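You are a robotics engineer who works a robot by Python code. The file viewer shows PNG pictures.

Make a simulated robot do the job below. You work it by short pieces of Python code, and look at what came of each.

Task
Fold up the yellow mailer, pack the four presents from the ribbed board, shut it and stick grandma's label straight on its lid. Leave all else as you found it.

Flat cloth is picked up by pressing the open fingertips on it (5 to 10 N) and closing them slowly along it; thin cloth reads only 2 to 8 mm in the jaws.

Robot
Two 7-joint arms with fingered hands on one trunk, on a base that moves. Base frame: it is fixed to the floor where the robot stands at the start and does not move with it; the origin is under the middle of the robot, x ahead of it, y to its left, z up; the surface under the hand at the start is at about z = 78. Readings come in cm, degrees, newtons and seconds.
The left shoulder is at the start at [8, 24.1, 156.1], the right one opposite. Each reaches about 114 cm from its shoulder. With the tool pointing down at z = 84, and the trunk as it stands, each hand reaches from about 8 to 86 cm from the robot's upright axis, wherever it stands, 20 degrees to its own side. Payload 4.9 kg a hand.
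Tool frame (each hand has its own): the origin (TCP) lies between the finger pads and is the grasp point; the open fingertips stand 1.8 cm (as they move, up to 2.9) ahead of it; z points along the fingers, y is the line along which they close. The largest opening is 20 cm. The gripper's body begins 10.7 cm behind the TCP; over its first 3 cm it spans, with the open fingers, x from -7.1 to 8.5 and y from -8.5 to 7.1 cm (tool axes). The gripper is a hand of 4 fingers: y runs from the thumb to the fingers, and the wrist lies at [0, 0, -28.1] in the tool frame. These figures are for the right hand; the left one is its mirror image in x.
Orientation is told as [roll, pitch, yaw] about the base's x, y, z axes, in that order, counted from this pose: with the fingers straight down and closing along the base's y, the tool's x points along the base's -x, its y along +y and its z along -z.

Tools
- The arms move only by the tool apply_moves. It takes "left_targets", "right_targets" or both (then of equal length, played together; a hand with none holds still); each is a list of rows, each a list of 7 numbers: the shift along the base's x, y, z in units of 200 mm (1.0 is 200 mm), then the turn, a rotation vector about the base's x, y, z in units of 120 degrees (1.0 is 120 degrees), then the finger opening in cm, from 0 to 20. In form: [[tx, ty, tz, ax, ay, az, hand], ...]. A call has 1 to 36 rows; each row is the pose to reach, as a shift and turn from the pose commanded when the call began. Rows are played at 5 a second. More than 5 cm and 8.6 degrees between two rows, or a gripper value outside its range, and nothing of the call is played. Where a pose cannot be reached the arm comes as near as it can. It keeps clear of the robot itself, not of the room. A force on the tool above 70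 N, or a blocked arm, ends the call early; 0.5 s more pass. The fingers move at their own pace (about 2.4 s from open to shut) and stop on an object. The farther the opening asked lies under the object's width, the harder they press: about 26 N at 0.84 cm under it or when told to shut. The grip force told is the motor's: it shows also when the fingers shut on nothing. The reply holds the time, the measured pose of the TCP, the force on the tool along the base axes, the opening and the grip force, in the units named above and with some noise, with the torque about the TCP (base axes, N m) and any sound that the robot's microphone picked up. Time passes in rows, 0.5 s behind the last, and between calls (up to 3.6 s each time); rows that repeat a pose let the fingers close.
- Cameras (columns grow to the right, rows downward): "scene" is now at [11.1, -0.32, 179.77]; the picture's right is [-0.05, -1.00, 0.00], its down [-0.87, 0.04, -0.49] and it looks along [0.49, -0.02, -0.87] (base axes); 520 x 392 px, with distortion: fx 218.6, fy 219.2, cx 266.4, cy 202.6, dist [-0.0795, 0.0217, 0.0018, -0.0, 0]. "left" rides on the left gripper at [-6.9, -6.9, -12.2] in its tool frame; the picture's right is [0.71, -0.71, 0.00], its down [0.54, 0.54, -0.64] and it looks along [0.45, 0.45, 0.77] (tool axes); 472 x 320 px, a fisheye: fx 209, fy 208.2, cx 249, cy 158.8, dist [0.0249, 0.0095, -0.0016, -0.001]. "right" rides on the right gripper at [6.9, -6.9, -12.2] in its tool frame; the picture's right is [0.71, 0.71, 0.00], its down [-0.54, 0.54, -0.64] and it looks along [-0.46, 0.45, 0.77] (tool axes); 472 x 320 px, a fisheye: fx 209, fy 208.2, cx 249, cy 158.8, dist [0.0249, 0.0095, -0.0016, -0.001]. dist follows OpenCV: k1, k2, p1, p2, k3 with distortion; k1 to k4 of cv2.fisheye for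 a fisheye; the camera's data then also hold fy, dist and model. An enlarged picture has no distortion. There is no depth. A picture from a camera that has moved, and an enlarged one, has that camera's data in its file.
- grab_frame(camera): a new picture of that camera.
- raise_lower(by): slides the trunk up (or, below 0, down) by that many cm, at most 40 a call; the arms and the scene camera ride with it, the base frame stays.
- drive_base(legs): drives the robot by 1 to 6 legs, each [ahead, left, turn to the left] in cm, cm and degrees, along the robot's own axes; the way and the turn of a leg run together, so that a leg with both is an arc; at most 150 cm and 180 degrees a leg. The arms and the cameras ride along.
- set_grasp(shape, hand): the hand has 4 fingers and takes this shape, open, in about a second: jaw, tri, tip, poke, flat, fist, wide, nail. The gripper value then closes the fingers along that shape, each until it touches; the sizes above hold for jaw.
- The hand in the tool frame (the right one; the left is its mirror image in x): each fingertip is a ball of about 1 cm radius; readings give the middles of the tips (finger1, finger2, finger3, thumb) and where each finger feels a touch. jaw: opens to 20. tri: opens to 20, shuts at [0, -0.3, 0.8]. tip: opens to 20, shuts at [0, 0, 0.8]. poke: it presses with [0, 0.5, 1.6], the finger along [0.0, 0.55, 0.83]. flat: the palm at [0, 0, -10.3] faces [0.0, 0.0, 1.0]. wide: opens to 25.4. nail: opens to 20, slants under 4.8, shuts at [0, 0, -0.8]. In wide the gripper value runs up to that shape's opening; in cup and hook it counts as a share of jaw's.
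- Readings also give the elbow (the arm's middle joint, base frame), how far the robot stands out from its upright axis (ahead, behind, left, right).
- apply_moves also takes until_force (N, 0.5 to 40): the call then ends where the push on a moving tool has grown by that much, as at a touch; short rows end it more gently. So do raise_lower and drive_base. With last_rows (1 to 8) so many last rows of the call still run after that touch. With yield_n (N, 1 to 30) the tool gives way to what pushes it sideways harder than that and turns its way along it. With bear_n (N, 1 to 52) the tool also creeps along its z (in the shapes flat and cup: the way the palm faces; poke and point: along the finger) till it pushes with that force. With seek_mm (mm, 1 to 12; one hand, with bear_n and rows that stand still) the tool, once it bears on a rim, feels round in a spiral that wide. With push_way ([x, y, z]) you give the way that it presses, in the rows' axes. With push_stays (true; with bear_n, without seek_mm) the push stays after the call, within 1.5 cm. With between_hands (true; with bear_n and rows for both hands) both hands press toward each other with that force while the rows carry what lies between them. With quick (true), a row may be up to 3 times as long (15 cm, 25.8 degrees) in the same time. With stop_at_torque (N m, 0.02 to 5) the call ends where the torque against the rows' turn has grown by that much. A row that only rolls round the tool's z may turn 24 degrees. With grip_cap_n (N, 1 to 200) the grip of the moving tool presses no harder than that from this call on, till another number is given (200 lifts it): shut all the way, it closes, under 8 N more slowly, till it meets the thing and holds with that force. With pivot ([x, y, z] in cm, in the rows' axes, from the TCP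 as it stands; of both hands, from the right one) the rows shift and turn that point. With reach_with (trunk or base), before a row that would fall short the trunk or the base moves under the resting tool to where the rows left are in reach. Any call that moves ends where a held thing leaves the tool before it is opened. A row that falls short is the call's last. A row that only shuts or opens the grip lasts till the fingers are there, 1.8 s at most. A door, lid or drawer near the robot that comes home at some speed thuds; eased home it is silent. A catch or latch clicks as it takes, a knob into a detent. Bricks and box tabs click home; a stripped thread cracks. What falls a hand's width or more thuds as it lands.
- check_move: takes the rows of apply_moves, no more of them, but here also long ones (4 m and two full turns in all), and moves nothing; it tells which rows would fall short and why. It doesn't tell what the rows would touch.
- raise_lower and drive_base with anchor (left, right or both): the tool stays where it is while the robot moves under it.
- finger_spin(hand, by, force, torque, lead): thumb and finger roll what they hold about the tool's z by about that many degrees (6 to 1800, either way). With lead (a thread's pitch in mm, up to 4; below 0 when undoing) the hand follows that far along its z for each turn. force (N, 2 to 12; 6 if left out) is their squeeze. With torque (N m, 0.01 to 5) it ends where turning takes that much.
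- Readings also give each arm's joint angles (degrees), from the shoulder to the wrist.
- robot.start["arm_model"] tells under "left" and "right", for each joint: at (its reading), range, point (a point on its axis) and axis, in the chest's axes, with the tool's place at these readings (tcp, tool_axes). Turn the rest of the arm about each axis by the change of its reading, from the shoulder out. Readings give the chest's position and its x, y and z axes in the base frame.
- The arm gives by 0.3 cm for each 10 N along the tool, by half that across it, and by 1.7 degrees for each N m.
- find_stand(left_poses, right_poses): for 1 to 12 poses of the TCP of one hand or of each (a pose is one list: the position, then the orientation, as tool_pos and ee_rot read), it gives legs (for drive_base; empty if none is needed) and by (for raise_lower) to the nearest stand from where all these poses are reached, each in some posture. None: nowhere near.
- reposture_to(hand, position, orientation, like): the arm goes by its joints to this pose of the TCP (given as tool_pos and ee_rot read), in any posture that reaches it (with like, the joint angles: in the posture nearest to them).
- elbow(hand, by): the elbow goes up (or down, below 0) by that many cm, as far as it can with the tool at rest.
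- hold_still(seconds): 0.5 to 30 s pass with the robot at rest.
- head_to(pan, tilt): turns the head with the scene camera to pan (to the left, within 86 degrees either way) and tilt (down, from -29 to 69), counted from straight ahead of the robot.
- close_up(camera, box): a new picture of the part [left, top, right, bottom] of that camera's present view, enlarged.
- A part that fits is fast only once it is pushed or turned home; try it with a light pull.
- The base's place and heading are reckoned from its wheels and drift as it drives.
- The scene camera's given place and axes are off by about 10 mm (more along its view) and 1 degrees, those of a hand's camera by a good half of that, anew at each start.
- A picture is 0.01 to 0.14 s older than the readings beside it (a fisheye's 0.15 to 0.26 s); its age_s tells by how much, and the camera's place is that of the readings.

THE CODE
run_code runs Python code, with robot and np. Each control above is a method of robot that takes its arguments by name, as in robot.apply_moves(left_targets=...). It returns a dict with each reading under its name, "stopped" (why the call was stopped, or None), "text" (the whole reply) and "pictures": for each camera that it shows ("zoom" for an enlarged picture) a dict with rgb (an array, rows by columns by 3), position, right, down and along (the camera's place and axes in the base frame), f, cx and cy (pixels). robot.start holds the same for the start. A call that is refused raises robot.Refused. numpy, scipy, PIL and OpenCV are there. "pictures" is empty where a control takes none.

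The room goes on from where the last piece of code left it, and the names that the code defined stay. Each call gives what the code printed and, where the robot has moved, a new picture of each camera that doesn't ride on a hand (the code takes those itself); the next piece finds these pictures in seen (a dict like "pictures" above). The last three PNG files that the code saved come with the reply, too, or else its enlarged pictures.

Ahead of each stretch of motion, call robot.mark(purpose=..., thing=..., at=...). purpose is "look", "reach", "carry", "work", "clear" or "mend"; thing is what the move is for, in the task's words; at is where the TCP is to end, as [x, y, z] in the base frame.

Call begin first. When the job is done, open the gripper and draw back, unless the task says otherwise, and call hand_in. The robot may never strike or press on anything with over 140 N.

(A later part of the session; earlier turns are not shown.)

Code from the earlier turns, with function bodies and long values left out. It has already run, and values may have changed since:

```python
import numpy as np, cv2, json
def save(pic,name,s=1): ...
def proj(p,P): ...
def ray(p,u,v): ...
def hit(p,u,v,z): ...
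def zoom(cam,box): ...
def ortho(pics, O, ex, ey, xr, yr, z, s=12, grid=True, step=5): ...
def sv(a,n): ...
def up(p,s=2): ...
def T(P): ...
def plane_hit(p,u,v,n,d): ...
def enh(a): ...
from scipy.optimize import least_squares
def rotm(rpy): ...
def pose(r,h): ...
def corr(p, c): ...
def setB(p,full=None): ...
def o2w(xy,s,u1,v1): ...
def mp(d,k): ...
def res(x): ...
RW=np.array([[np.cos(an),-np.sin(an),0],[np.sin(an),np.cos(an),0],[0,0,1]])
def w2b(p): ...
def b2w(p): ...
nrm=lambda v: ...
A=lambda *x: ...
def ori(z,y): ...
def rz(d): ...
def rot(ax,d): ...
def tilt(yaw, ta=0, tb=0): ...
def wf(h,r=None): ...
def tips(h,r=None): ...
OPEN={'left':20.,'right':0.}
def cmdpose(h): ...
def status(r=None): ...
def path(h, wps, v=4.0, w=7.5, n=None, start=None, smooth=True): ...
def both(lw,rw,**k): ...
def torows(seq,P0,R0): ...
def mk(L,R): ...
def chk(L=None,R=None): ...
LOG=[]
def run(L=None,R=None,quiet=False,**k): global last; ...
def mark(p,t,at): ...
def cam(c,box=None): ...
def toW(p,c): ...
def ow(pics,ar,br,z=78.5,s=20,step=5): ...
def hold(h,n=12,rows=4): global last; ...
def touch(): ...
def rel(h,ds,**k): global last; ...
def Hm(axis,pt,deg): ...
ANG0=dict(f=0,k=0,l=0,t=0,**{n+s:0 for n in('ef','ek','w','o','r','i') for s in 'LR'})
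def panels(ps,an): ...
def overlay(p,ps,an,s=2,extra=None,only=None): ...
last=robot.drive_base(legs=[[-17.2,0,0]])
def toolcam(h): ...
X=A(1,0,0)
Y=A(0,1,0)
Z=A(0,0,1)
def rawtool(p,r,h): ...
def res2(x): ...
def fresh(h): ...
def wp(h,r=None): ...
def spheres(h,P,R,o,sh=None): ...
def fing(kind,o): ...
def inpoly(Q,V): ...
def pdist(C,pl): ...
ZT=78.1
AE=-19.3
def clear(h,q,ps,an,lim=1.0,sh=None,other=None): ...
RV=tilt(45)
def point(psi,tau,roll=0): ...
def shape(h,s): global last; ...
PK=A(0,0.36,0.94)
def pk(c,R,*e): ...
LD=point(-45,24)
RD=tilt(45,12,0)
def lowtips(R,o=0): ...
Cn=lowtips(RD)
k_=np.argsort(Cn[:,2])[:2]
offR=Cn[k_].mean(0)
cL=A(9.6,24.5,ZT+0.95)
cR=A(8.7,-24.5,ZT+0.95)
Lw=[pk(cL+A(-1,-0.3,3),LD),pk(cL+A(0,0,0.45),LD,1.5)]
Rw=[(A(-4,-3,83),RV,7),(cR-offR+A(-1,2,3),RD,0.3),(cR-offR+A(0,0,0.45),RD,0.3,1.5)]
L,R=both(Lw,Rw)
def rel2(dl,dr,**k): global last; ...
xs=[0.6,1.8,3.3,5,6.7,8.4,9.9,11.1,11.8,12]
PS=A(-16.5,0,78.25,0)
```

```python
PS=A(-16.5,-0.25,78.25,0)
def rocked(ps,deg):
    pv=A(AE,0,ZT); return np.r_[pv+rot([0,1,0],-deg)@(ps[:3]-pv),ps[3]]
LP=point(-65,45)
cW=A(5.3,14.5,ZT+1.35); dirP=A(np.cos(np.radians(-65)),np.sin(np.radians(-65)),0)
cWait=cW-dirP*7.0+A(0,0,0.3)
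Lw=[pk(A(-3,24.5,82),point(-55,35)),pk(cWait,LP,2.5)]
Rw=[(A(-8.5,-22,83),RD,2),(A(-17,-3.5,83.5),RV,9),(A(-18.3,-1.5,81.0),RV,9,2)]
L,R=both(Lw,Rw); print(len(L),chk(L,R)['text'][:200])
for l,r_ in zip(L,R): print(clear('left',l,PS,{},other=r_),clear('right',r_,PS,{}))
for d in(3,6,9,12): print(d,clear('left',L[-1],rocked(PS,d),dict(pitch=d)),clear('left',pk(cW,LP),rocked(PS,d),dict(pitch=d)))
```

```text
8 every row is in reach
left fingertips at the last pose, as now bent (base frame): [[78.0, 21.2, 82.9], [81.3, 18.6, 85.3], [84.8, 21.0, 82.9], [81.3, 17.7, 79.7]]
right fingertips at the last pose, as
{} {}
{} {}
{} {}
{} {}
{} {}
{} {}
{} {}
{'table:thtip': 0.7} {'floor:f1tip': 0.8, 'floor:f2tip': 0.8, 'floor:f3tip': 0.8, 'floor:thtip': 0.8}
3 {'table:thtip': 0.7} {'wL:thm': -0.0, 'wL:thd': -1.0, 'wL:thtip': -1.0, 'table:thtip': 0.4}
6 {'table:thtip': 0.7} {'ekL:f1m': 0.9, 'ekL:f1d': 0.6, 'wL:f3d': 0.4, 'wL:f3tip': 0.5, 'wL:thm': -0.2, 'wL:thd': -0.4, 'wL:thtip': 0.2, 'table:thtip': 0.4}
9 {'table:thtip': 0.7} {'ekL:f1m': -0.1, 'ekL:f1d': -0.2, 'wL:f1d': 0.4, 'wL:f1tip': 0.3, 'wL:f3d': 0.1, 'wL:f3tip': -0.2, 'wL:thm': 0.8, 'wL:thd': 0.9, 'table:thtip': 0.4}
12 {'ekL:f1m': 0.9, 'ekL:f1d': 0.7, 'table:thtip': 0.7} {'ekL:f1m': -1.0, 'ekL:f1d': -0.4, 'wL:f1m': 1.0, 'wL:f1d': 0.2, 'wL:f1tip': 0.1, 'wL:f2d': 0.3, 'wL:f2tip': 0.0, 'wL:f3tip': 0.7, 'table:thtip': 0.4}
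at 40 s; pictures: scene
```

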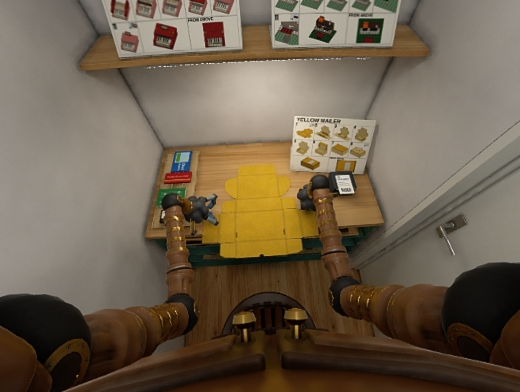

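```python
mark('reach','yellow mailer',A(-18.3,-1.5,80.25)); run(L,R,quiet=True)
run(R=path('right',[(A(-18.3,-1.5,79.6),RV,9)],v=0.25),until_force=4); touch(); print(tips('right'))
mark('work','yellow mailer',A(-18.6,-1.5,80.3))
P0,R0_=cmdpose('right'); PH0=(P0.copy(),R0_.copy())
def rockq(d,dz=-0.05):
    pv=A(AE,0,ZT); Q=rot([0,1,0],-d); return (pv+Q@(PH0[0]+A(0,0,dz)-pv),Q@PH0[1],9)
run(R=[rockq(d) for d in(1,3,5,7,8,8)]); touch()
sv(overlay(cam('scene',[185,150,330,265]),rocked(PS,8),dict(pitch=8),2.2),'a.png')
sv(overlay(cam('left'),rocked(PS,8),dict(pitch=8),2.4),'b.png')
```

```text
t 43.5 stopped: stopped in row 5 (right hand): the force on the tool changed by as much as was asked; the commanded pose now lies on the row's line, as far along as the tool got {"right joints allow a turn about the tool's z of": [280.0, -60.0], 'stopped in row 5 (right hand)': "the force on the tool changed by as much as was asked; the commanded pose now lies on the row's line, as far along as the tool got"}
left [ 1.98 21.71 80.03] z [ 0.3  -0.64 -0.71] y [ 0.31 -0.64  0.71] F [-0.13  0.72 -0.2 ] M [-0.04 -0.02  0.02] open 0.01 grip 0.0 q [4.6, 22.9, 22.1, 51.4, 38.0, -76.1, -100.2] elb [-42.5   25.82 116.13]
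right [-18.45  -1.65  80.21] z [ 0. -0. -1.] y [-0.71  0.71 -0.  ] F [ 0.44 -0.45  0.1 ] M [-0.03  0.03  0.  ] open 8.96 grip 0.0 q [-28.5, 6.5, 0.1, 84.4, -0.2, -90.7, -106.9] elb [-55.2  -21.4  112.18]
[]
[[-22.12  -5.47  79.37]
 [-22.19   2.31  79.37]
 [-14.43   2.26  79.49]
 [-14.29  -5.51  79.42]]
t 44.8 stopped: None {'right_touch': [[5.34, 0.54, 1.89], [0.5, 5.45, 2.01], None, None], "right joints allow a turn about the tool's z of": [270.0, -60.0]}
left [ 1.95 21.71 80.03] z [ 0.3  -0.64 -0.71] y [ 0.31 -0.64  0.71] F [-0.18  0.36 -0.6 ] M [ 0.01  0.03 -0.01] open 0.01 grip 0.1 q [4.7, 22.9, 22.1, 51.2, 37.9, -76.0, -100.3] elb [-42.19  25.76 116.65]
right [-18.63  -1.51  80.58] z [ 0.14  0.   -0.99] y [-0.7   0.71 -0.1 ] F [-0.27  0.09  3.6 ] M [ 0.09  0.11 -0.07] open 8.95 grip 0.0 q [-29.5, 1.7, -1.2, 89.9, -3.9, -84.7, -104.3] elb [-58.68 -22.89 111.75]
[('right_touch', [[5.34, 0.54, 1.89], [0.5, 5.45, 2.01], None, None])]
at 45 s; pictures: scene, a.png, b.png
```

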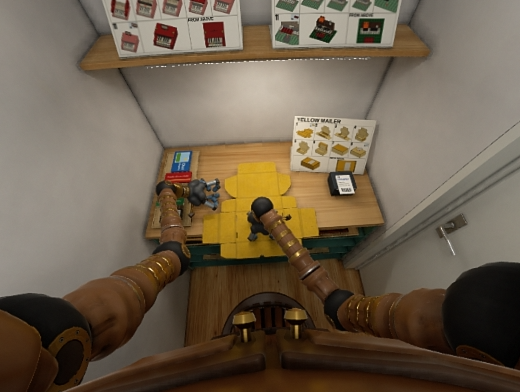

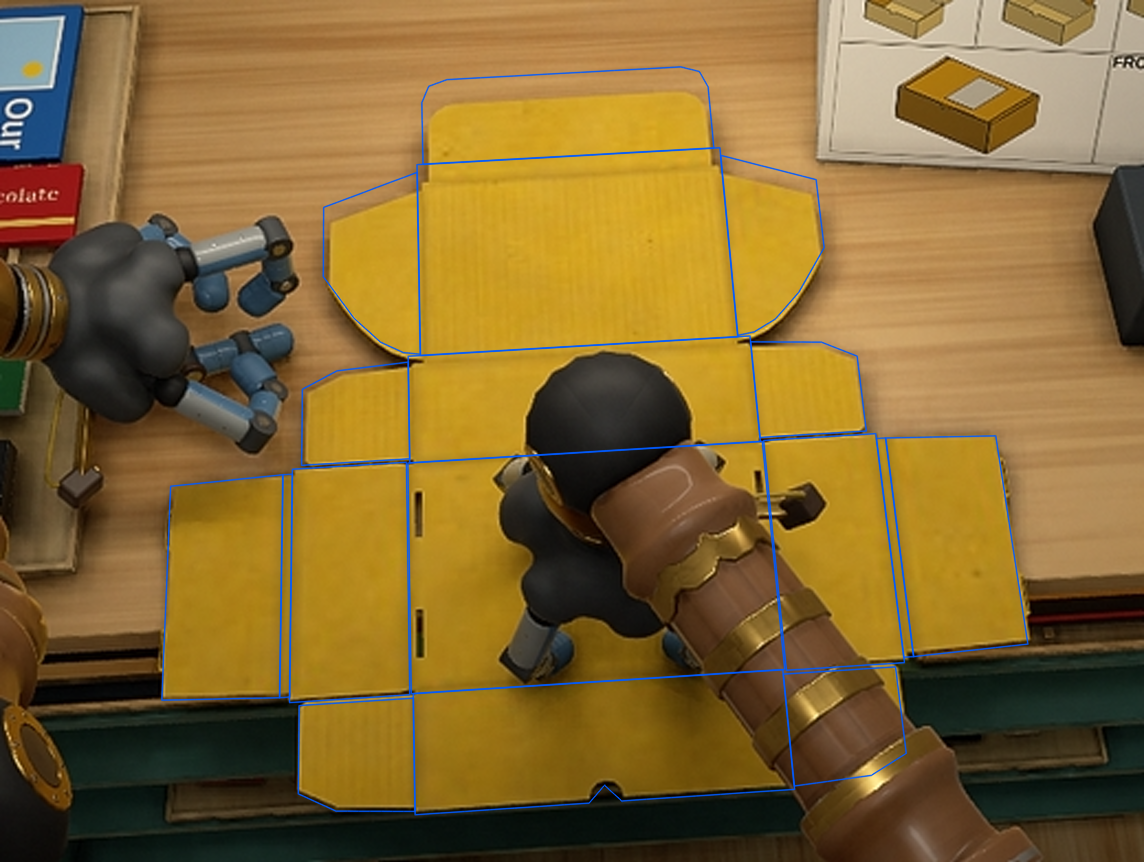

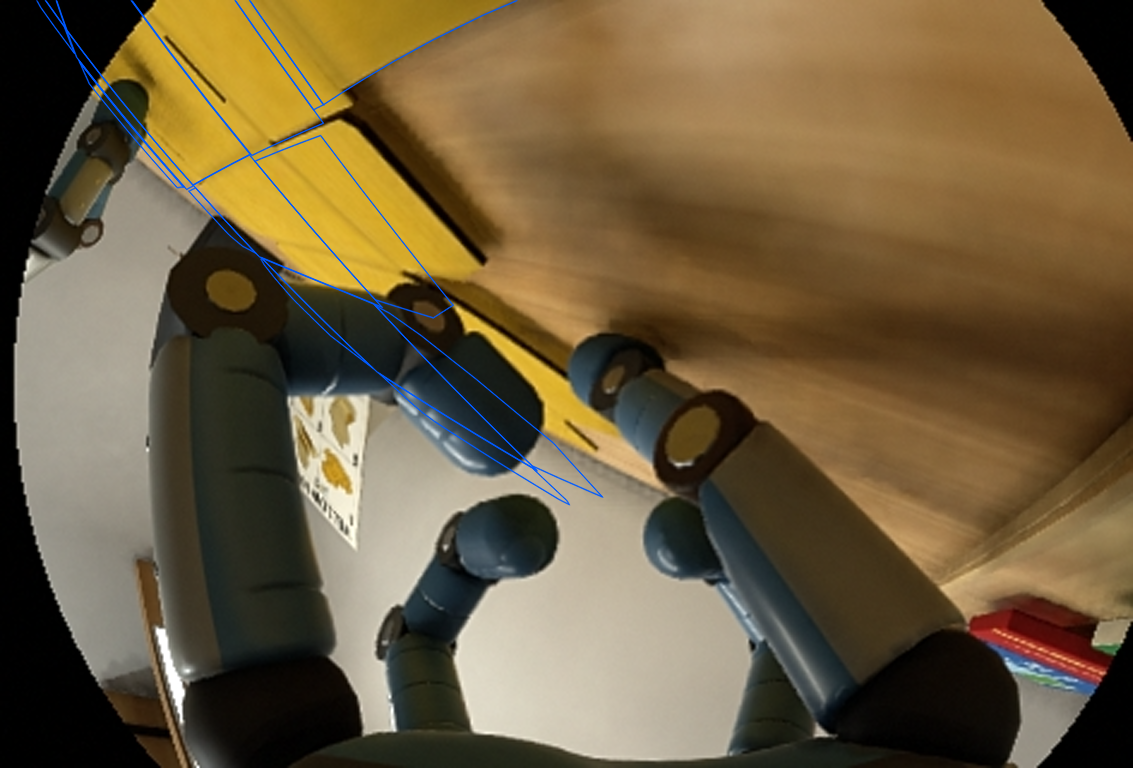

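```python
def fit(obs,ps,an,free,prior=None,verbose=True):
    # obs: (pic,scale,[(panel,vertex,(x,y)),...]); free: names of angles and of 'a','b','z','yaw'
    ix=dict(a=0,b=1,z=2,yaw=3)
    def un(x):
        p=np.array(ps,float); g=dict(an)
        for k,v in zip(free,x):
            if k in ix: p[ix[k]]=v
            else: g[k]=v
        return p,g
    x0=np.array([ps[ix[k]] if k in ix else an.get(k,0) for k in free],float)
    sg=np.array([(prior or {}).get(k,{'a':3,'b':3,'z':.5,'yaw':10}.get(k,60)) for k in free])
    def f(x):
        pn=panels(*un(x)); o=[]
        for pic,s,pts in obs:
            for n,i,xy in pts:
                if isinstance(i,tuple):
                    w=ray(pic,(xy[0]+.5)/s-.5,(xy[1]+.5)/s-.5); a_,b_=pn[n][i[0]]-pic['position'],pn[n][i[1]]-pic['position']; m=nrm(np.cross(a_,b_))
                    o.append((w@m)*np.linalg.norm((a_+b_)/2)/0.15)
                else:
                    w=ray(pic,(xy[0]+.5)/s-.5,(xy[1]+.5)/s-.5); d=pn[n][i]-pic['position']; o+=list((d-w*(d@w))/0.15)
        return np.r_[o,(x-x0)/sg]
    s_=least_squares(f,x0,loss='soft_l1',f_scale=2); sd=np.sqrt(np.diag(np.linalg.inv(s_.jac.T@s_.jac)))
    if verbose: print({k:(round(float(v),2),round(float(e),1)) for k,v,e in zip(free,s_.x,sd)},'rms cm',round(float(np.sqrt(np.mean(s_.fun[:-len(free)]**2))*.15),2))
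    return un(s_.x)
sc=cam('scene',[185,150,330,265]); lc=cam('left')
p_,g_=fit([(sc,2.2,[('l',2,(422,183)),('l',1,(719,163)),('wL',5,(330,223)),('wR',5,(813,194)),('t',(3,4),(560,97)),('f',1,(794,786)),('f',5,(414,808)),('iL',1,(165,694)),('oL',2,(294,473)),('ekL',4,(306,464)),('ekR',4,(863,431))]),
 (lc,2.4,[('ekL',4,(341,118)),('ekL',3,(485,260)),('oL',2,(352,97)),('wL',0,(408,273)),('wL',(3,4),(540,352))])],rocked(PS,8),dict(pitch=8),['a','b','z','yaw','pitch','k','l','t','f'],prior=dict(t=2,l=3))
pn=panels(p_,g_); print(pn['wL'][:,2]-ZT,pn['t'][:,2]-ZT,pn['ekL'][:,2]-ZT,pn['floor'][:,2]-ZT)
sv(overlay(lc,p_,g_,2.4),'b.png')
```

```text
{'a': (-16.32, 0.1), 'b': (-0.36, 0.1), 'z': (78.41, 0.2), 'yaw': (0.09, 0.1), 'pitch': (3.94, 1.7), 'k': (-4.46, 2.3), 'l': (5.03, 1.7), 't': (-0.56, 1.7), 'f': (-3.27, 7.7)} rms cm 0.11
[0.8  0.81 0.88 1.04 1.31 1.75 1.95] [2.   2.36 2.46 2.5  2.5  2.46 2.36 2.  ] [0.86 0.79 0.8  0.81 0.86] [-0.24 -0.24  0.86  0.86]
at 45 s; pictures: b.png
```

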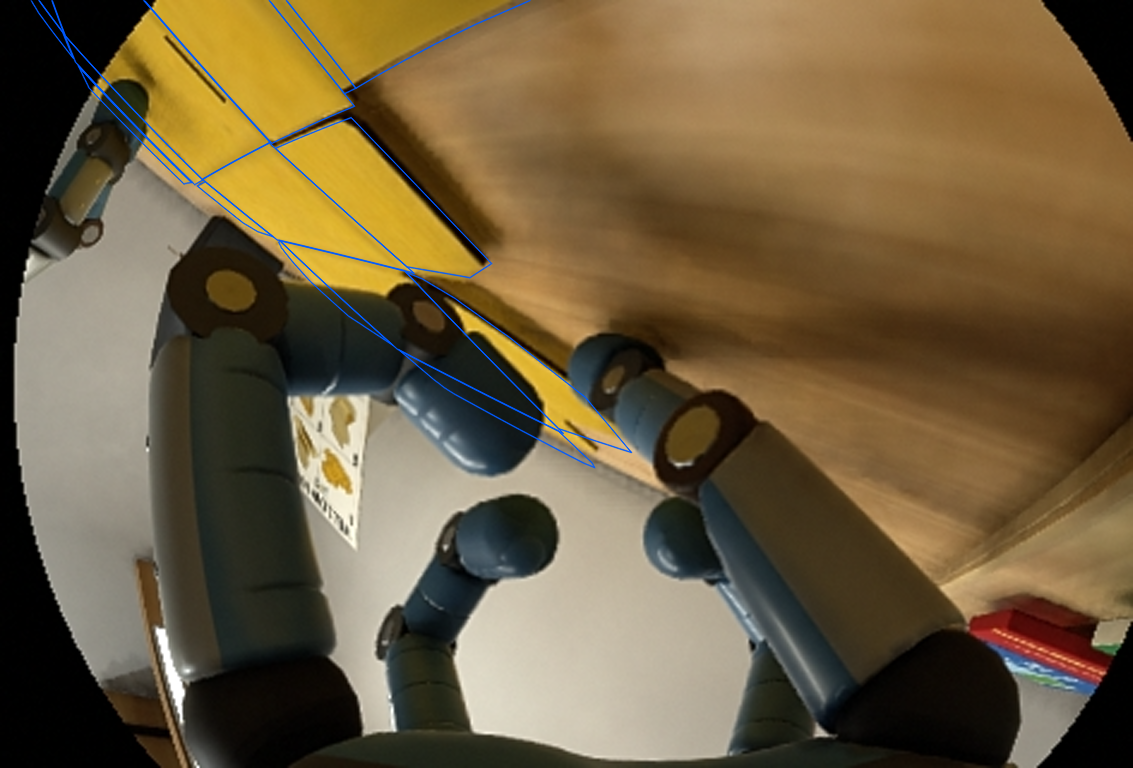

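```python
P,R=cmdpose('right'); fb=P+R@(A(2.73,2.73,1.0)); print(fb,R@A(1,1,0))
def rk(d,dz):
    Q=rot([0,1,0],-d); return (fb+Q@(P-fb)+A(0,0,dz),Q@R,9)
run(R=[rk(1.3,-.15),rk(2.7,-.3),rk(4,-.42),rk(4,-.42),rk(4,-.42)]); touch()
sc=cam('scene',[185,150,330,265]); lc=cam('left')
p1=rocked(A(-16.35,-0.33,78.25,0),11.5); g1=dict(pitch=11.5,k=-4.5,l=-2)
sv(overlay(sc,p1,g1,2.2),'a.png'); sv(overlay(lc,p1,g1,2.4),'b.png')
```

```text
[-22.4   -1.51  78.88] [-1.4   0.   -0.19]
t 46.0 stopped: None {'left_mean force': [0.19, 0.25, -0.32], 'right_mean force': [-0.72, 0.37, 4.8], 'right_touch': [[5.41, 0.28, 1.87], [-0.19, 5.47, 1.88], [-5.38, 0.42, 2.09], None], "right joints allow a turn about the tool's z of": [270.0, -60.0]}
left [ 1.96 21.7  80.03] z [ 0.3  -0.64 -0.71] y [ 0.31 -0.64  0.71] F [-0.22  0.9   1.2 ] M [-0.01 -0.   -0.02] open 0.01 grip 0.0 q [4.7, 23.0, 22.1, 51.1, 37.9, -76.0, -100.3] elb [-42.29  26.   116.53]
right [-18.89  -1.6   80.42] z [ 0.2  -0.   -0.98] y [-0.69  0.71 -0.15] F [-1.67 -1.15  4.8 ] M [-0.02  0.15 -0.03] open 9.02 grip 0.1 q [-30.2, -0.5, -2.0, 91.7, -6.5, -81.1, -102.5] elb [-60.04 -23.57 111.48]
[('right_touch', [[5.41, 0.28, 1.87], [-0.19, 5.47, 1.88], [-5.38, 0.42, 2.09], None])]
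at 46 s; pictures: scene, a.png, b.png
```

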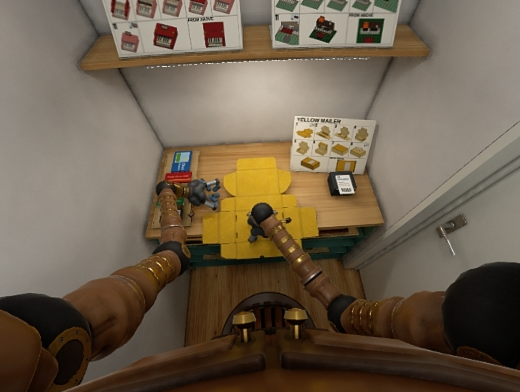

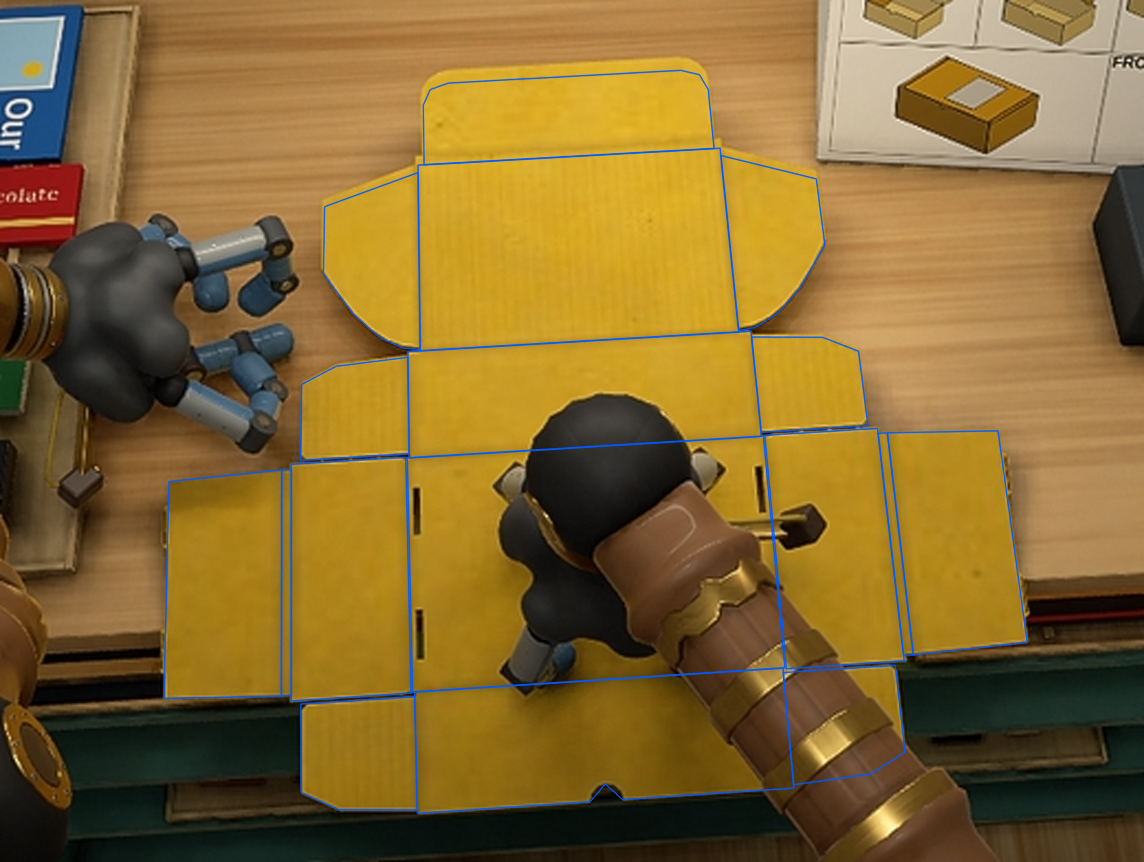

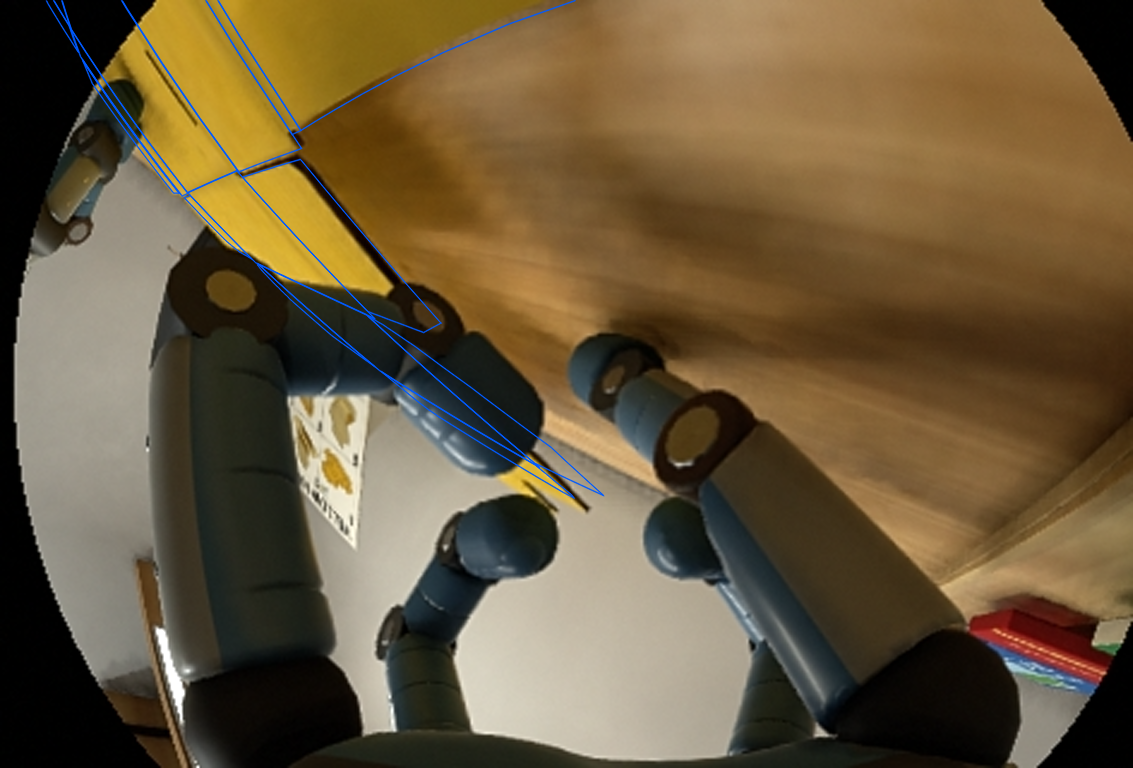

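```python
g1=dict(pitch=11.5,k=-3,l=-1); print(panels(p1,g1)['wL'][:,2]-ZT)
best=None
for zc in(2.0,2.3,2.6):
    cW=A(5.8,14.3,ZT+zc); print(zc,clear('left',pk(cW,LP),p1,g1))
cW=A(5.8,14.3,ZT+2.35)
L=path('left',[pk(cW-dirP*5,LP),pk(cW,LP)],v=1.8)
for l in L: print(clear('left',l,p1,g1))
```

```text
[3.53 3.55 3.67 3.93 4.38 5.11 5.44]
2.0 {'ekL:f1m': 0.1, 'ekL:f1d': 0.2, 'wL:f1m': 1.0, 'wL:f1d': 0.2, 'wL:f1tip': 0.2, 'wL:f3m': 0.8, 'wL:f3d': -0.1, 'wL:f3tip': -0.3, 'wL:thm': 0.3, 'wL:thd': 0.6}
2.3 {'ekL:f1m': 0.4, 'ekL:f1d': 0.4, 'wL:f1d': 0.4, 'wL:f1tip': 0.4, 'wL:f3m': 0.8, 'wL:f3d': -0.1, 'wL:f3tip': -0.1, 'wL:thm': 0.1, 'wL:thd': 0.3, 'wL:thtip': 0.9}
2.6 {'ekL:f1m': 0.7, 'ekL:f1d': 0.7, 'wL:f1d': 0.6, 'wL:f1tip': 0.7, 'wL:f3m': 0.8, 'wL:f3d': 0.0, 'wL:f3tip': 0.1, 'wL:thm': -0.2, 'wL:thd': -0.0, 'wL:thtip': 0.6}
{'ekL:f1m': 0.8, 'ekL:f1d': 0.4}
{'ekL:f1m': 0.7, 'ekL:f1d': 0.3}
{'ekL:f1m': 0.6, 'ekL:f1d': 0.2, 'wL:thd': 0.8, 'wL:thtip': 0.7}
{'ekL:f1m': 0.5, 'ekL:f1d': 0.3, 'wL:thd': 0.4, 'wL:thtip': 0.8}
{'ekL:f1m': 0.5, 'ekL:f1d': 0.5, 'wL:f1d': 0.4, 'wL:f1tip': 0.5, 'wL:f3m': 0.8, 'wL:f3d': -0.1, 'wL:f3tip': -0.1, 'wL:thm': 0.0, 'wL:thd': 0.2, 'wL:thtip': 0.9}
at 46 s; pictures: none, as the robot has not moved
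```

```python
cW=A(5.9,14.7,ZT+2.3)
mark('reach','yellow mailer back wall',pk(cW,LP)[0])
run(L=path('left',[pk(cW-dirP*5+A(0,0,0.1),LP),pk(cW,LP)],v=1.8),quiet=True); touch()
mark('work','yellow mailer back wall',pk(cW,LP)[0])
run(R=path('right',[(A(-18.45,-1.6,80.4),tilt(45,5,0),9),(A(-18.2,-1.6,80.1),tilt(45,-1.2,0),9)],w=3),quiet=True)
hold('right',18)
PS=A(-16.35,-0.33,78.25,0)
def arc(ps,a0,r,phi,b,off=1.15):
    # ball centre behind a panel hinged at floor coordinate a0 (back: +8, front: -8), folded by phi
    s=np.sign(a0); t=np.radians(phi); return ps[:3]+rz(ps[3])@A(a0+s*(r*np.cos(t)+off*np.sin(t)),b,r*np.sin(t)-off*np.cos(t))
def backq(phi,b=14.3,r=14.5): return pk(arc(PS,8,r,phi,b),point(np.interp(phi,[13,90],[-65,-105]),45))
L=path('left',[backq(p) for p in(20,27,35)],v=1.5)
for p in (20,35,50,65,80,95,100): print(p,clear('left',backq(p),PS,dict(k=p),other=(*wp('right'),9)),clear('right',(*wp('right'),9),PS,dict(k=p)))
run(L=L+[L[-1]]*2); touch()
sc=cam('scene',[185,140,330,255]); lc=cam('left')
sv(overlay(sc,PS,dict(k=35),2.2),'a.png'); sv(overlay(lc,PS,dict(k=35),2.4),'b.png')
```

```text
[('right_touch', [[5.57, -0.17, 2.0], [-0.12, 5.35, 1.96], [-5.4, -0.11, 1.97], None])]
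t 49.9 stopped: None {'left_mean force': [0.03, -0.27, -0.31], 'left_touch': [None, None, None, [-0.28, -0.15, -0.92]], 'right_mean force': [-1.43, 0.14, 14.08], 'right_still pressing with': 18, 'right_touch': [[5.36, -0.4, 1.93], [-0.16, 5.56, 1.97], [-5.27, -0.31, 1.95], [-0.13, -5.8, 1.86]], "right joints allow a turn about the tool's z of": [280.0, -60.0]}
left [ 5.38 15.62 80.7 ] z [ 0.3  -0.64 -0.71] y [ 0.3  -0.64  0.71] F [-0.67 -0.44  0.2 ] M [-0.   -0.02  0.02] open 0.01 grip 0.0 q [0.1, 26.2, 20.7, 46.5, 38.3, -70.4, -96.7] elb [-39.75  23.86 117.75]
right [-18.14  -1.68  80.21] z [-0.01  0.01 -1.  ] y [-0.71  0.71  0.01] F [-0.9  -0.66 18.8 ] M [ 0.03 -0.33 -0.01] open 9.09 grip 0.0 q [-27.9, 7.0, -0.1, 83.5, 0.4, -90.7, -107.5] elb [-54.84 -20.85 112.37]
20 {'wL:f3m': 0.2, 'wL:f3d': -0.5, 'wL:f3tip': -0.1, 'wL:thm': -1.1, 'wL:thd': -0.8, 'wL:thtip': 0.0} {'floor:f1d': 0.8, 'floor:f1tip': 0.1, 'floor:f2d': 0.9, 'floor:f2tip': 0.1, 'floor:f3d': 0.8, 'floor:f3tip': 0.0, 'floor:thd': 0.8, 'floor:thtip': 0.0, 'table:thtip': 0.3}
35 {'wL:f3m': 0.9, 'wL:f3d': -0.3, 'wL:f3tip': -0.9, 'wL:thm': -1.1, 'wL:thd': -0.7, 'wL:thtip': 0.0} {'floor:f1d': 0.8, 'floor:f1tip': 0.1, 'floor:f2d': 0.9, 'floor:f2tip': 0.1, 'floor:f3d': 0.8, 'floor:f3tip': 0.0, 'floor:thd': 0.8, 'floor:thtip': 0.0, 'table:thtip': 0.3}
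50 {'wL:f3tip': 0.4, 'wL:thm': -0.8, 'wL:thd': -0.5, 'wL:thtip': 0.0} {'floor:f1d': 0.8, 'floor:f1tip': 0.1, 'floor:f2d': 0.9, 'floor:f2tip': 0.1, 'floor:f3d': 0.8, 'floor:f3tip': 0.0, 'floor:thd': 0.8, 'floor:thtip': 0.0, 'table:thtip': 0.3}
65 {'wL:f2m': 0.7, 'wL:f2d': 0.0, 'wL:f2tip': -0.1, 'wL:thm': -0.2, 'wL:thd': -0.1, 'wL:thtip': 0.0} {'floor:f1d': 0.8, 'floor:f1tip': 0.1, 'floor:f2d': 0.9, 'floor:f2tip': 0.1, 'floor:f3d': 0.8, 'floor:f3tip': 0.0, 'floor:thd': 0.8, 'floor:thtip': 0.0, 'table:thtip': 0.3}
80 {'l:f2m': 0.7, 'l:f2d': 0.9, 't:f2m': 0.9, 'wL:f1tip': 0.8, 'wL:f2m': -0.9, 'wL:f2d': -1.0, 'wL:f2tip': -0.7, 'wL:thm': 0.4, 'wL:thd': 0.2, 'wL:thtip': 0.1} {'floor:f1d': 0.8, 'floor:f1tip': 0.1, 'floor:f2d': 0.9, 'floor:f2tip': 0.1, 'floor:f3d': 0.8, 'floor:f3tip': 0.0, 'floor:thd': 0.8, 'floor:thtip': 0.0, 'table:thtip': 0.3}
95 {'wL:f1d': 0.5, 'wL:f1tip': -0.3, 'wL:f2m': 0.3, 'wL:f2d': 0.3, 'wL:f2tip': 0.8, 'wL:thm': 0.9, 'wL:thd': 0.3, 'wL:thtip': 0.1} {'floor:f1d': 0.8, 'floor:f1tip': 0.1, 'floor:f2d': 0.9, 'floor:f2tip': 0.1, 'floor:f3d': 0.8, 'floor:f3tip': 0.0, 'floor:thd': 0.8, 'floor:thtip': 0.0, 'table:thtip': 0.3}
100 {'wL:f1d': 0.3, 'wL:f1tip': -0.5, 'wL:f2m': 0.9, 'wL:f2d': 0.9, 'wL:thm': 1.0, 'wL:thd': 0.3, 'wL:thtip': 0.1} {'floor:f1d': 0.8, 'floor:f1tip': 0.1, 'floor:f2d': 0.9, 'floor:f2tip': 0.1, 'floor:f3d': 0.8, 'floor:f3tip': 0.0, 'floor:thd': 0.8, 'floor:thtip': 0.0, 'k:thm': 1.0, 'l:body': 0.1, 'l:thm': 1.0, 't:body': 0.8, 't:wrist': -0.4, 'table:thtip': 0.3}
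t 51.6 stopped: None {'left_mean force': [0.32, 1.26, -2.42], 'left_touch': [None, None, None, [-0.51, 0.63, 0.49]], 'right_mean force': [-0.63, 0.01, 18.18], 'right_still pressing with': 18, 'right_touch': [[5.41, -0.33, 1.99], [-0.21, 5.37, 1.98], [-5.22, -0.07, 1.87], [-0.19, -5.78, 1.88]], "left joints allow a turn about the tool's z of": [70.0, -310.0]}
left [ 4.1  15.08 86.11] z [ 0.16 -0.69 -0.71] y [ 0.16 -0.69  0.7 ] F [ 0.15  2.19 -2.9 ] M [-0.02  0.    0.03] open 0.01 grip 0.1 q [1.3, 26.9, 17.5, 53.4, 37.2, -83.6, -99.2] elb [-39.64  24.52 117.76]
right [-18.09  -1.68  80.24] z [ 0.  0. -1.] y [-0.71  0.71  0.  ] F [ 0.23  0.45 17.6 ] M [-0.06 -0.34  0.  ] open 8.9 grip 0.1 q [-28.0, 6.9, -0.2, 83.8, 0.0, -90.5, -107.2] elb [-55.01 -21.01 111.97]
[('left_touch', [None, None, None, [-0.51, 0.63, 0.49]]), ('right_touch', [[5.41, -0.33, 1.99], [-0.21, 5.37, 1.98], [-5.22, -0.07, 1.87], [-0.19, -5.78, 1.88]])]
at 52 s; pictures: scene, a.png, b.png
```

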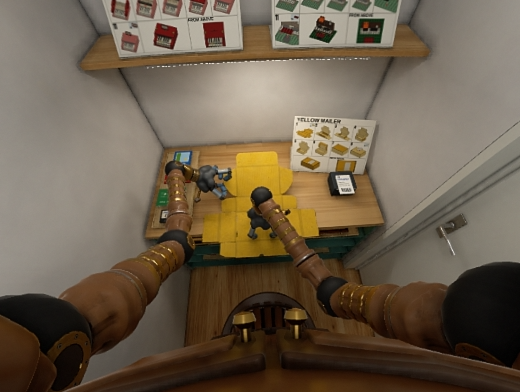

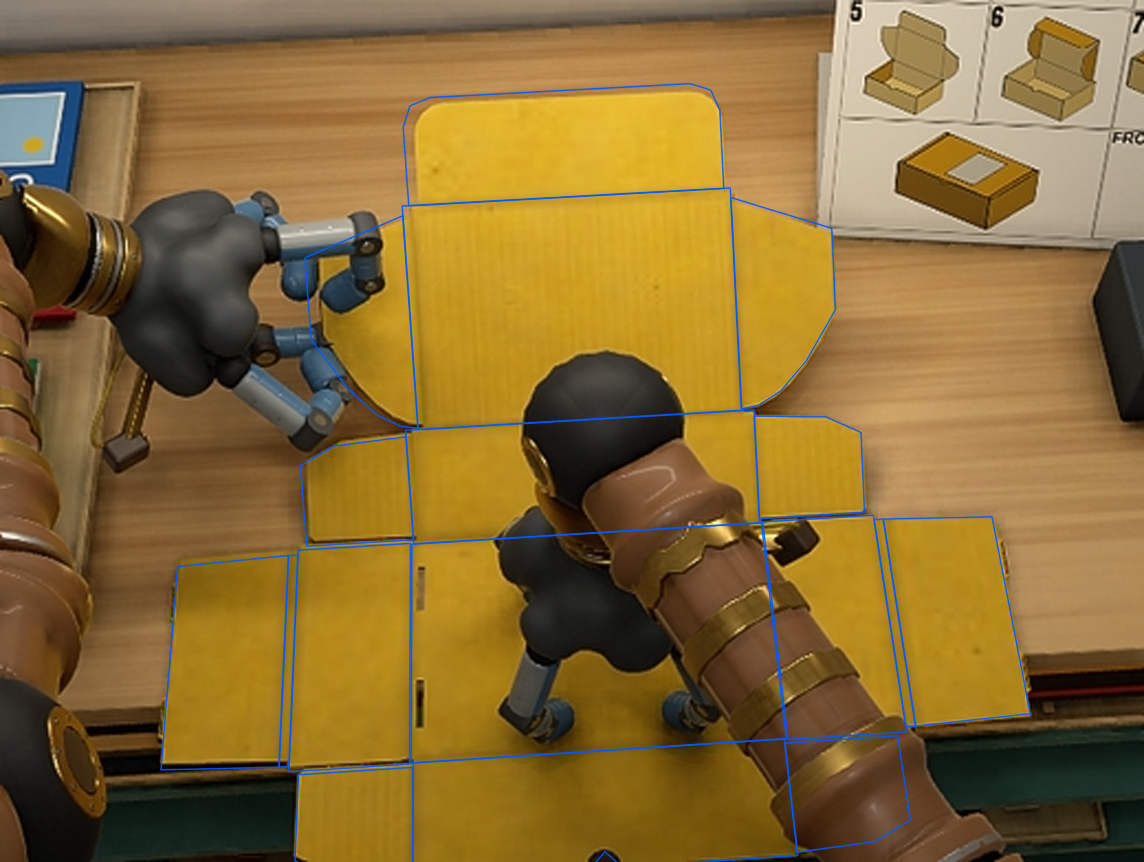

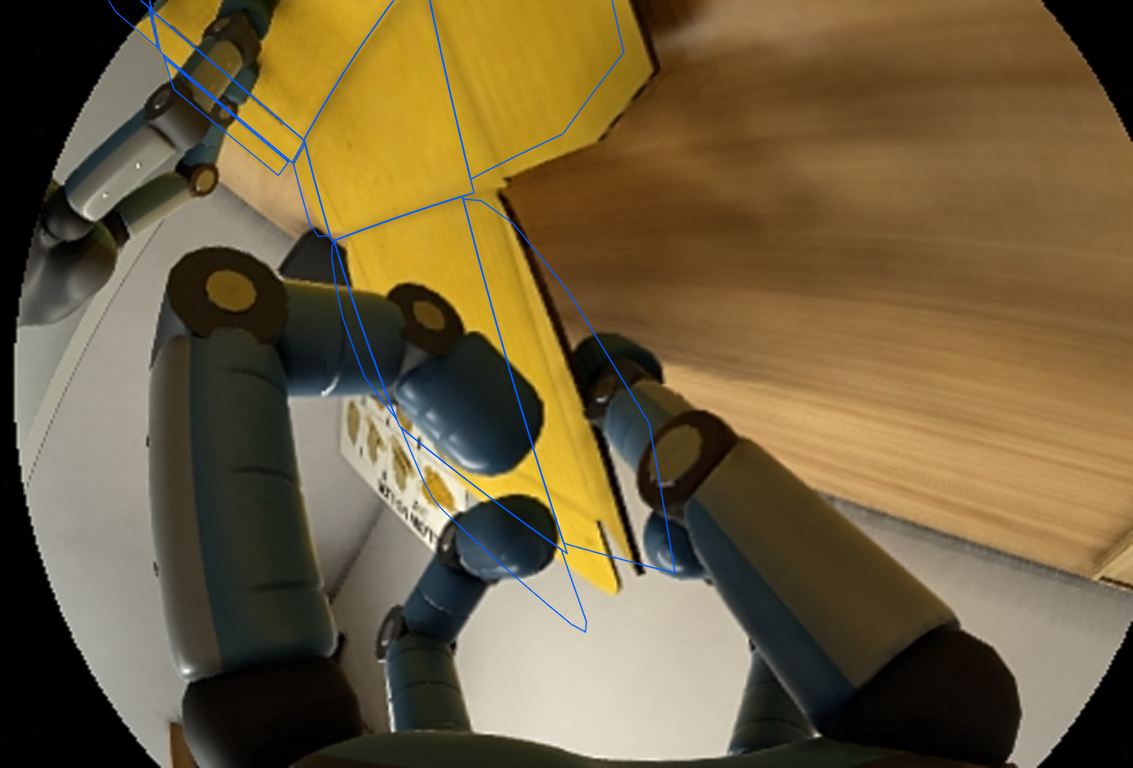

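```python
p_,g_=fit([(sc,2.2,[('l',2,(413,207)),('l',1,(730,191)),('wR',5,(831,230)),('t',(3,4),(560,96)),('f',1,(797,853)),('iL',1,(164,765)),('oL',2,(292,555)),('ekL',4,(308,541)),('ekR',4,(864,512)),('ekR',3,(861,433)),('wL',(4,5),(320,330)),('iR',1,(1028,714))]),
 (lc,2.4,[('ekL',3,(655,70)),('ekL',2,(604,140)),('ekL',1,(505,179)),('wL',5,(637,572)),('wL',4,(590,410)),('l',2,(598,520))])],PS,dict(k=30),['a','b','yaw','k','l','t','wL','ekL'],prior=dict(t=2,ekL=3))
print(last['left_fingertips'],tips('left')[3])
sv(overlay(lc,p_,g_,2.4),'b.png'); sv(overlay(sc,p_,g_,2.2),'a.png')
```

```text
{'a': (-16.24, 0.0), 'b': (-0.45, 0.1), 'yaw': (-0.38, 0.1), 'k': (23.26, 1.3), 'l': (9.66, 2.1), 't': (0.04, 1.9), 'wL': (25.29, 1.4), 'ekL': (2.16, 1.7)} rms cm 0.18
[[-3.43, -0.03, -3.9], [-0.06, 3.39, -3.79], [3.39, 0.02, -3.94], [0.03, -0.01, 0.8]] [ 4.33 14.54 85.7 ]
at 52 s; pictures: b.png, a.png
```

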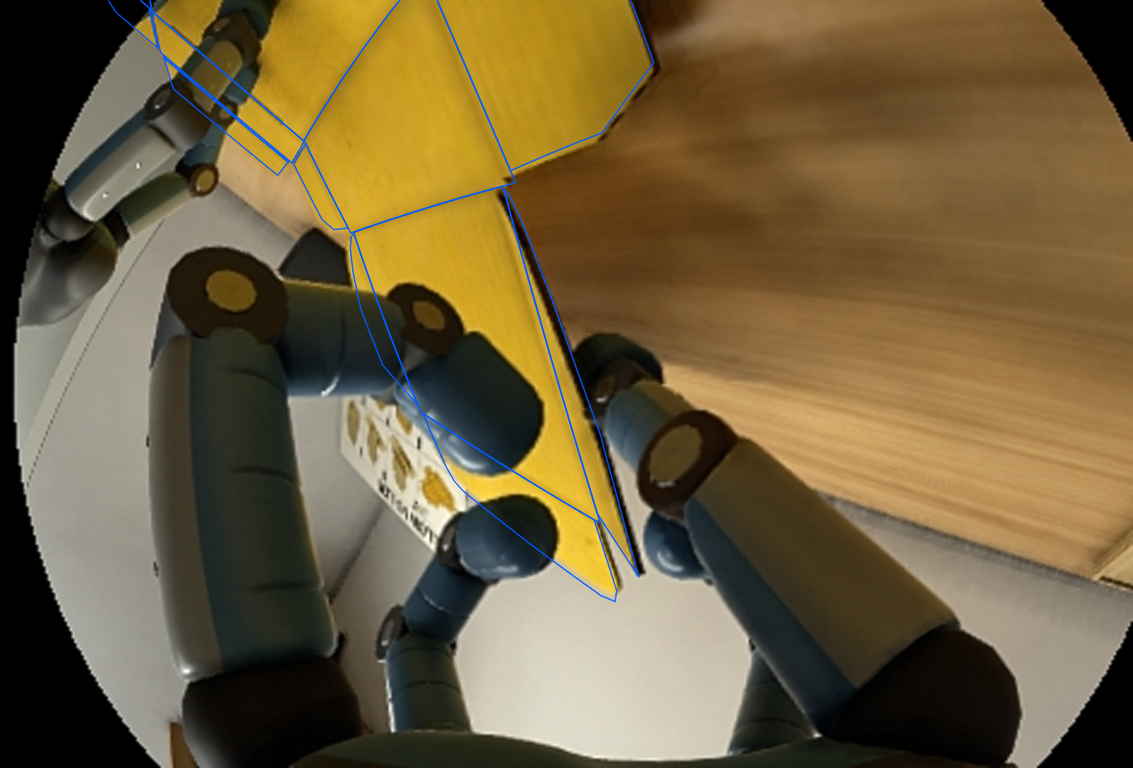

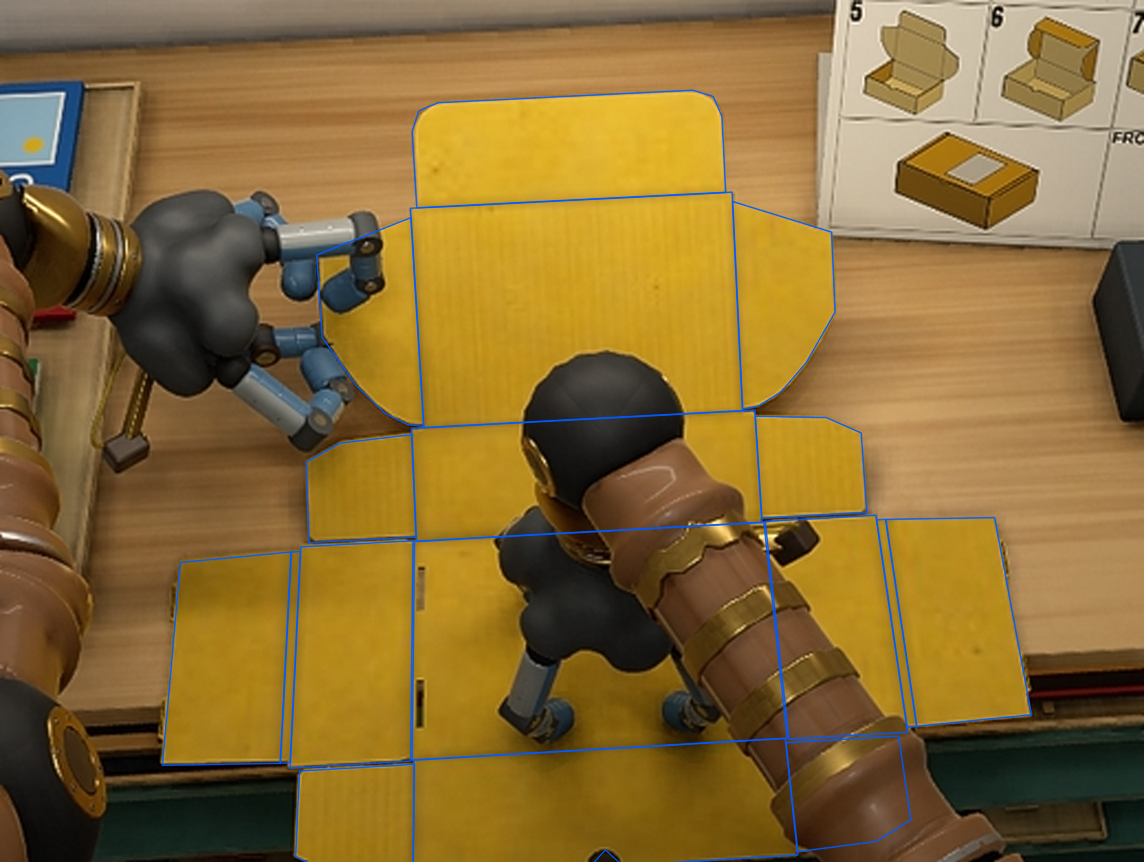

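```python
from scipy.optimize import minimize
PS=A(-16.3,-0.42,78.25,-0.3)
def frames(ps,an):
    g={**ANG0,**an}; M0=np.eye(4); M0[:3,:3]=rz(ps[3])@rot([0,1,0],-g.get('pitch',0))@rot([1,0,0],g.get('roll',0)); M0[:3,3]=ps[:3]
    F={'floor':M0,'f':M0@Hm([0,1,0],[-8,0,0],g['f']),'k':M0@Hm([0,-1,0],[8,0,0],g['k'])}
    F['l']=F['k']@Hm([0,-1,0],[16,0,0],g['l']); F['t']=F['l']@Hm([0,-1,0],[31.4,0,0],g['t'])
    for s,n in((1,'L'),(-1,'R')):
        ax=[s,0,0]; F['ef'+n]=F['f']@Hm(ax,[0,s*12.17,0],g['ef'+n]); F['ek'+n]=F['k']@Hm(ax,[0,s*12.17,0],g['ek'+n]); F['w'+n]=F['l']@Hm(ax,[0,s*11.3,0],g['w'+n])
        F['o'+n]=M0@Hm(ax,[0,s*12.4,0],g['o'+n]); F['r'+n]=F['o'+n]@Hm(ax,[0,s*20.25,0],g['r'+n]); F['i'+n]=F['r'+n]@Hm(ax,[0,s*20.9,0],g['i'+n])
    return F
def on(ps,an,n,a,b,off=-1.15): return (frames(ps,an)[n]@A(a,b,off,1))[:3]
def shoulder(h):
    c=b2w(last['chest position']); return c+A(7.35,24.1 if h=='left' else -24.1,0)
def reach(h,P,R): return np.linalg.norm(P-28.1*R[:,2]-shoulder(h))
def optori(h,ball,ps,an,x0,sh='poke',o=0,tipf=None,other=None,wt=0.002,marg=0.5,rmax=84,skip=('thtip',),ref=None,extra=None):
    pn=panels(ps,an); C0,r,nm=spheres(h,np.zeros(3),np.eye(3),o,sh); keep=np.array([n not in skip for n in nm]); C0=C0[keep]; r=r[keep]
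    mg=np.array([0.0 if n=='thd' and sh=='poke' else (marg+0.7 if n in('body','cam','wrist') else marg) for n in np.array(nm)[keep]])
    tp=PK if tipf is None else tipf; ref=np.array(x0 if ref is None else ref,float)
    if other is not None: C2,r2,_=spheres('left' if h=='right' else 'right',*other)
    def cost(x):
        R=point(*x); P=ball-R@tp; C=P+C0@R.T
        d=np.min([pdist(C,pl) for pl in pn.values()],0)-r-0.1
        d=np.minimum(d,np.hypot(np.maximum(C[:,2]-ZT,0),np.maximum(AE-C[:,0],0))-r)
        if extra: d=np.minimum(d,extra(C)-r)
        c=np.sum(np.maximum(mg-d,0)**2)*10+max(reach(h,P,R)-rmax,0)**2+wt*np.sum((x-ref)**2)
        if other is not None: c+=np.sum(np.maximum(2-(np.linalg.norm(C[:,None]-C2[None],axis=2)-r[:,None]-r2[None]).min(1),0)**2)*10
        return c
    s=minimize(cost,np.array(x0,float),method='Nelder-Mead',options=dict(initial_simplex=np.array(x0,float)+np.vstack([np.zeros(3),np.eye(3)*12]),xatol=.5,fatol=.01,maxfev=200))
    return s.x,s.fun
hr=(*wp('right'),9)
steps=[(dict(k=28,l=13,wL=22),'wL',25.5,14.0),(dict(k=32,l=15,wL=14),'wL',28.5,13.0),(dict(k=38,l=17,wL=0),'l',30,10.5),(dict(k=50,l=17),'l',30,10.3),(dict(k=63,l=17),'l',30,10.3),(dict(k=76,l=17),'l',30,10.3)]
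x=A(-77,45,0); W=[]
for an,n,a_,b_ in steps:
    c=on(PS,an,n,a_,b_); x,f=optori('left',c,PS,an,x,other=hr); q=pk(c,point(*x)); W.append(q)
    print(an,c,x,round(f,2),round(reach('left',*q[:2]),1),clear('left',q,PS,an,lim=.4,other=hr),{k:v for k,v in clear('right',hr,PS,an,lim=2).items() if k[0] in 'lt' and k[:2]!='ta'})
```

```text
{'k': 28, 'l': 13, 'wL': 22} [ 6.04 13.7  88.2 ] [-79.19  47.89   1.72] 0.04 82.3 {'wL:thd': 0.2, 'wL:thtip': 0.1} {}
{'k': 32, 'l': 15, 'wL': 14} [ 7.59 12.68 91.15] [-83.11  52.48   6.19] 0.13 84.0 {'wL:thd': 0.2, 'wL:thtip': 0.1} {}
{'k': 38, 'l': 17, 'wL': 0} [ 7.03  9.96 93.98] [-92.18  49.68  14.94] 0.35 84.0 {'l:thd': 0.1, 'l:thtip': 0.1, 'wL:thd': 0.1, 'wL:thtip': 0.2} {}
{'k': 50, 'l': 17} [ 3.42  9.78 96.82] [-92.18  49.68  14.94] 0.0 79.5 {'l:thd': 0.2, 'l:thtip': 0.1, 'wL:thd': 0.2, 'wL:thtip': 0.3} {}
{'k': 63, 'l': 17} [-1.05  9.8  98.97] [-91.34  57.27  23.28] 0.26 76.4 {'l:thd': 0.3, 'l:thtip': 0.1, 'wL:thd': 0.3, 'wL:thtip': 0.4} {}
{'k': 76, 'l': 17} [ -5.9    9.83 100.05] [-89.65  63.34  33.26] 0.28 73.0 {'l:thd': 0.3, 'l:thtip': 0.1, 'wL:thd': 0.3, 'wL:thtip': 0.4} {}
at 52 s; pictures: none, as the robot has not moved
```

```python
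mark('work','yellow mailer back wall',W[-1][0])
L=path('left',W[:4],v=1.8); run(L=L+[L[-1]]*2); touch()
sc=cam('scene',[185,130,330,245]); lc=cam('left')
sv(overlay(sc,PS,steps[3][0],2.2),'a.png'); sv(overlay(lc,PS,steps[3][0],2.4),'b.png')
```

```text
t 54.3 stopped: None {'left_mean force': [1.12, 0.22, -0.16], 'left_touch': [None, None, None, [-0.6, 0.64, 0.43]], 'right_mean force': [-1.86, -0.84, 17.69], 'right_still pressing with': 18, 'right_touch': [[5.29, -0.2, 1.89], [0.02, 5.41, 1.9], [-5.37, -0.29, 1.95], [-0.1, -5.81, 1.92]], "left joints allow a turn about the tool's z of": [60.0, -320.0]}
left [ 3.28 10.56 97.06] z [-0.03 -0.76 -0.65] y [-0.28 -0.62  0.73] F [1.21 0.03 0.4 ] M [0.02 0.01 0.02] open 0.01 grip 0.0 q [0.9, 31.0, 12.9, 59.5, 41.9, -100.5, -114.3] elb [-36.45  23.93 119.57]
right [-18.05  -1.67  80.27] z [-0.  0. -1.] y [-0.71  0.71  0.01] F [-0.05 -1.03 18.1 ] M [-0.06 -0.17 -0.08] open 9.03 grip 0.0 q [-27.9, 6.9, -0.1, 83.7, 0.2, -90.6, -107.2] elb [-54.83 -20.88 112.21]
[('left_touch', [None, None, None, [-0.6, 0.64, 0.43]]), ('right_touch', [[5.29, -0.2, 1.89], [0.02, 5.41, 1.9], [-5.37, -0.29, 1.95], [-0.1, -5.81, 1.92]])]
at 54 s; pictures: scene, a.png, b.png
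```

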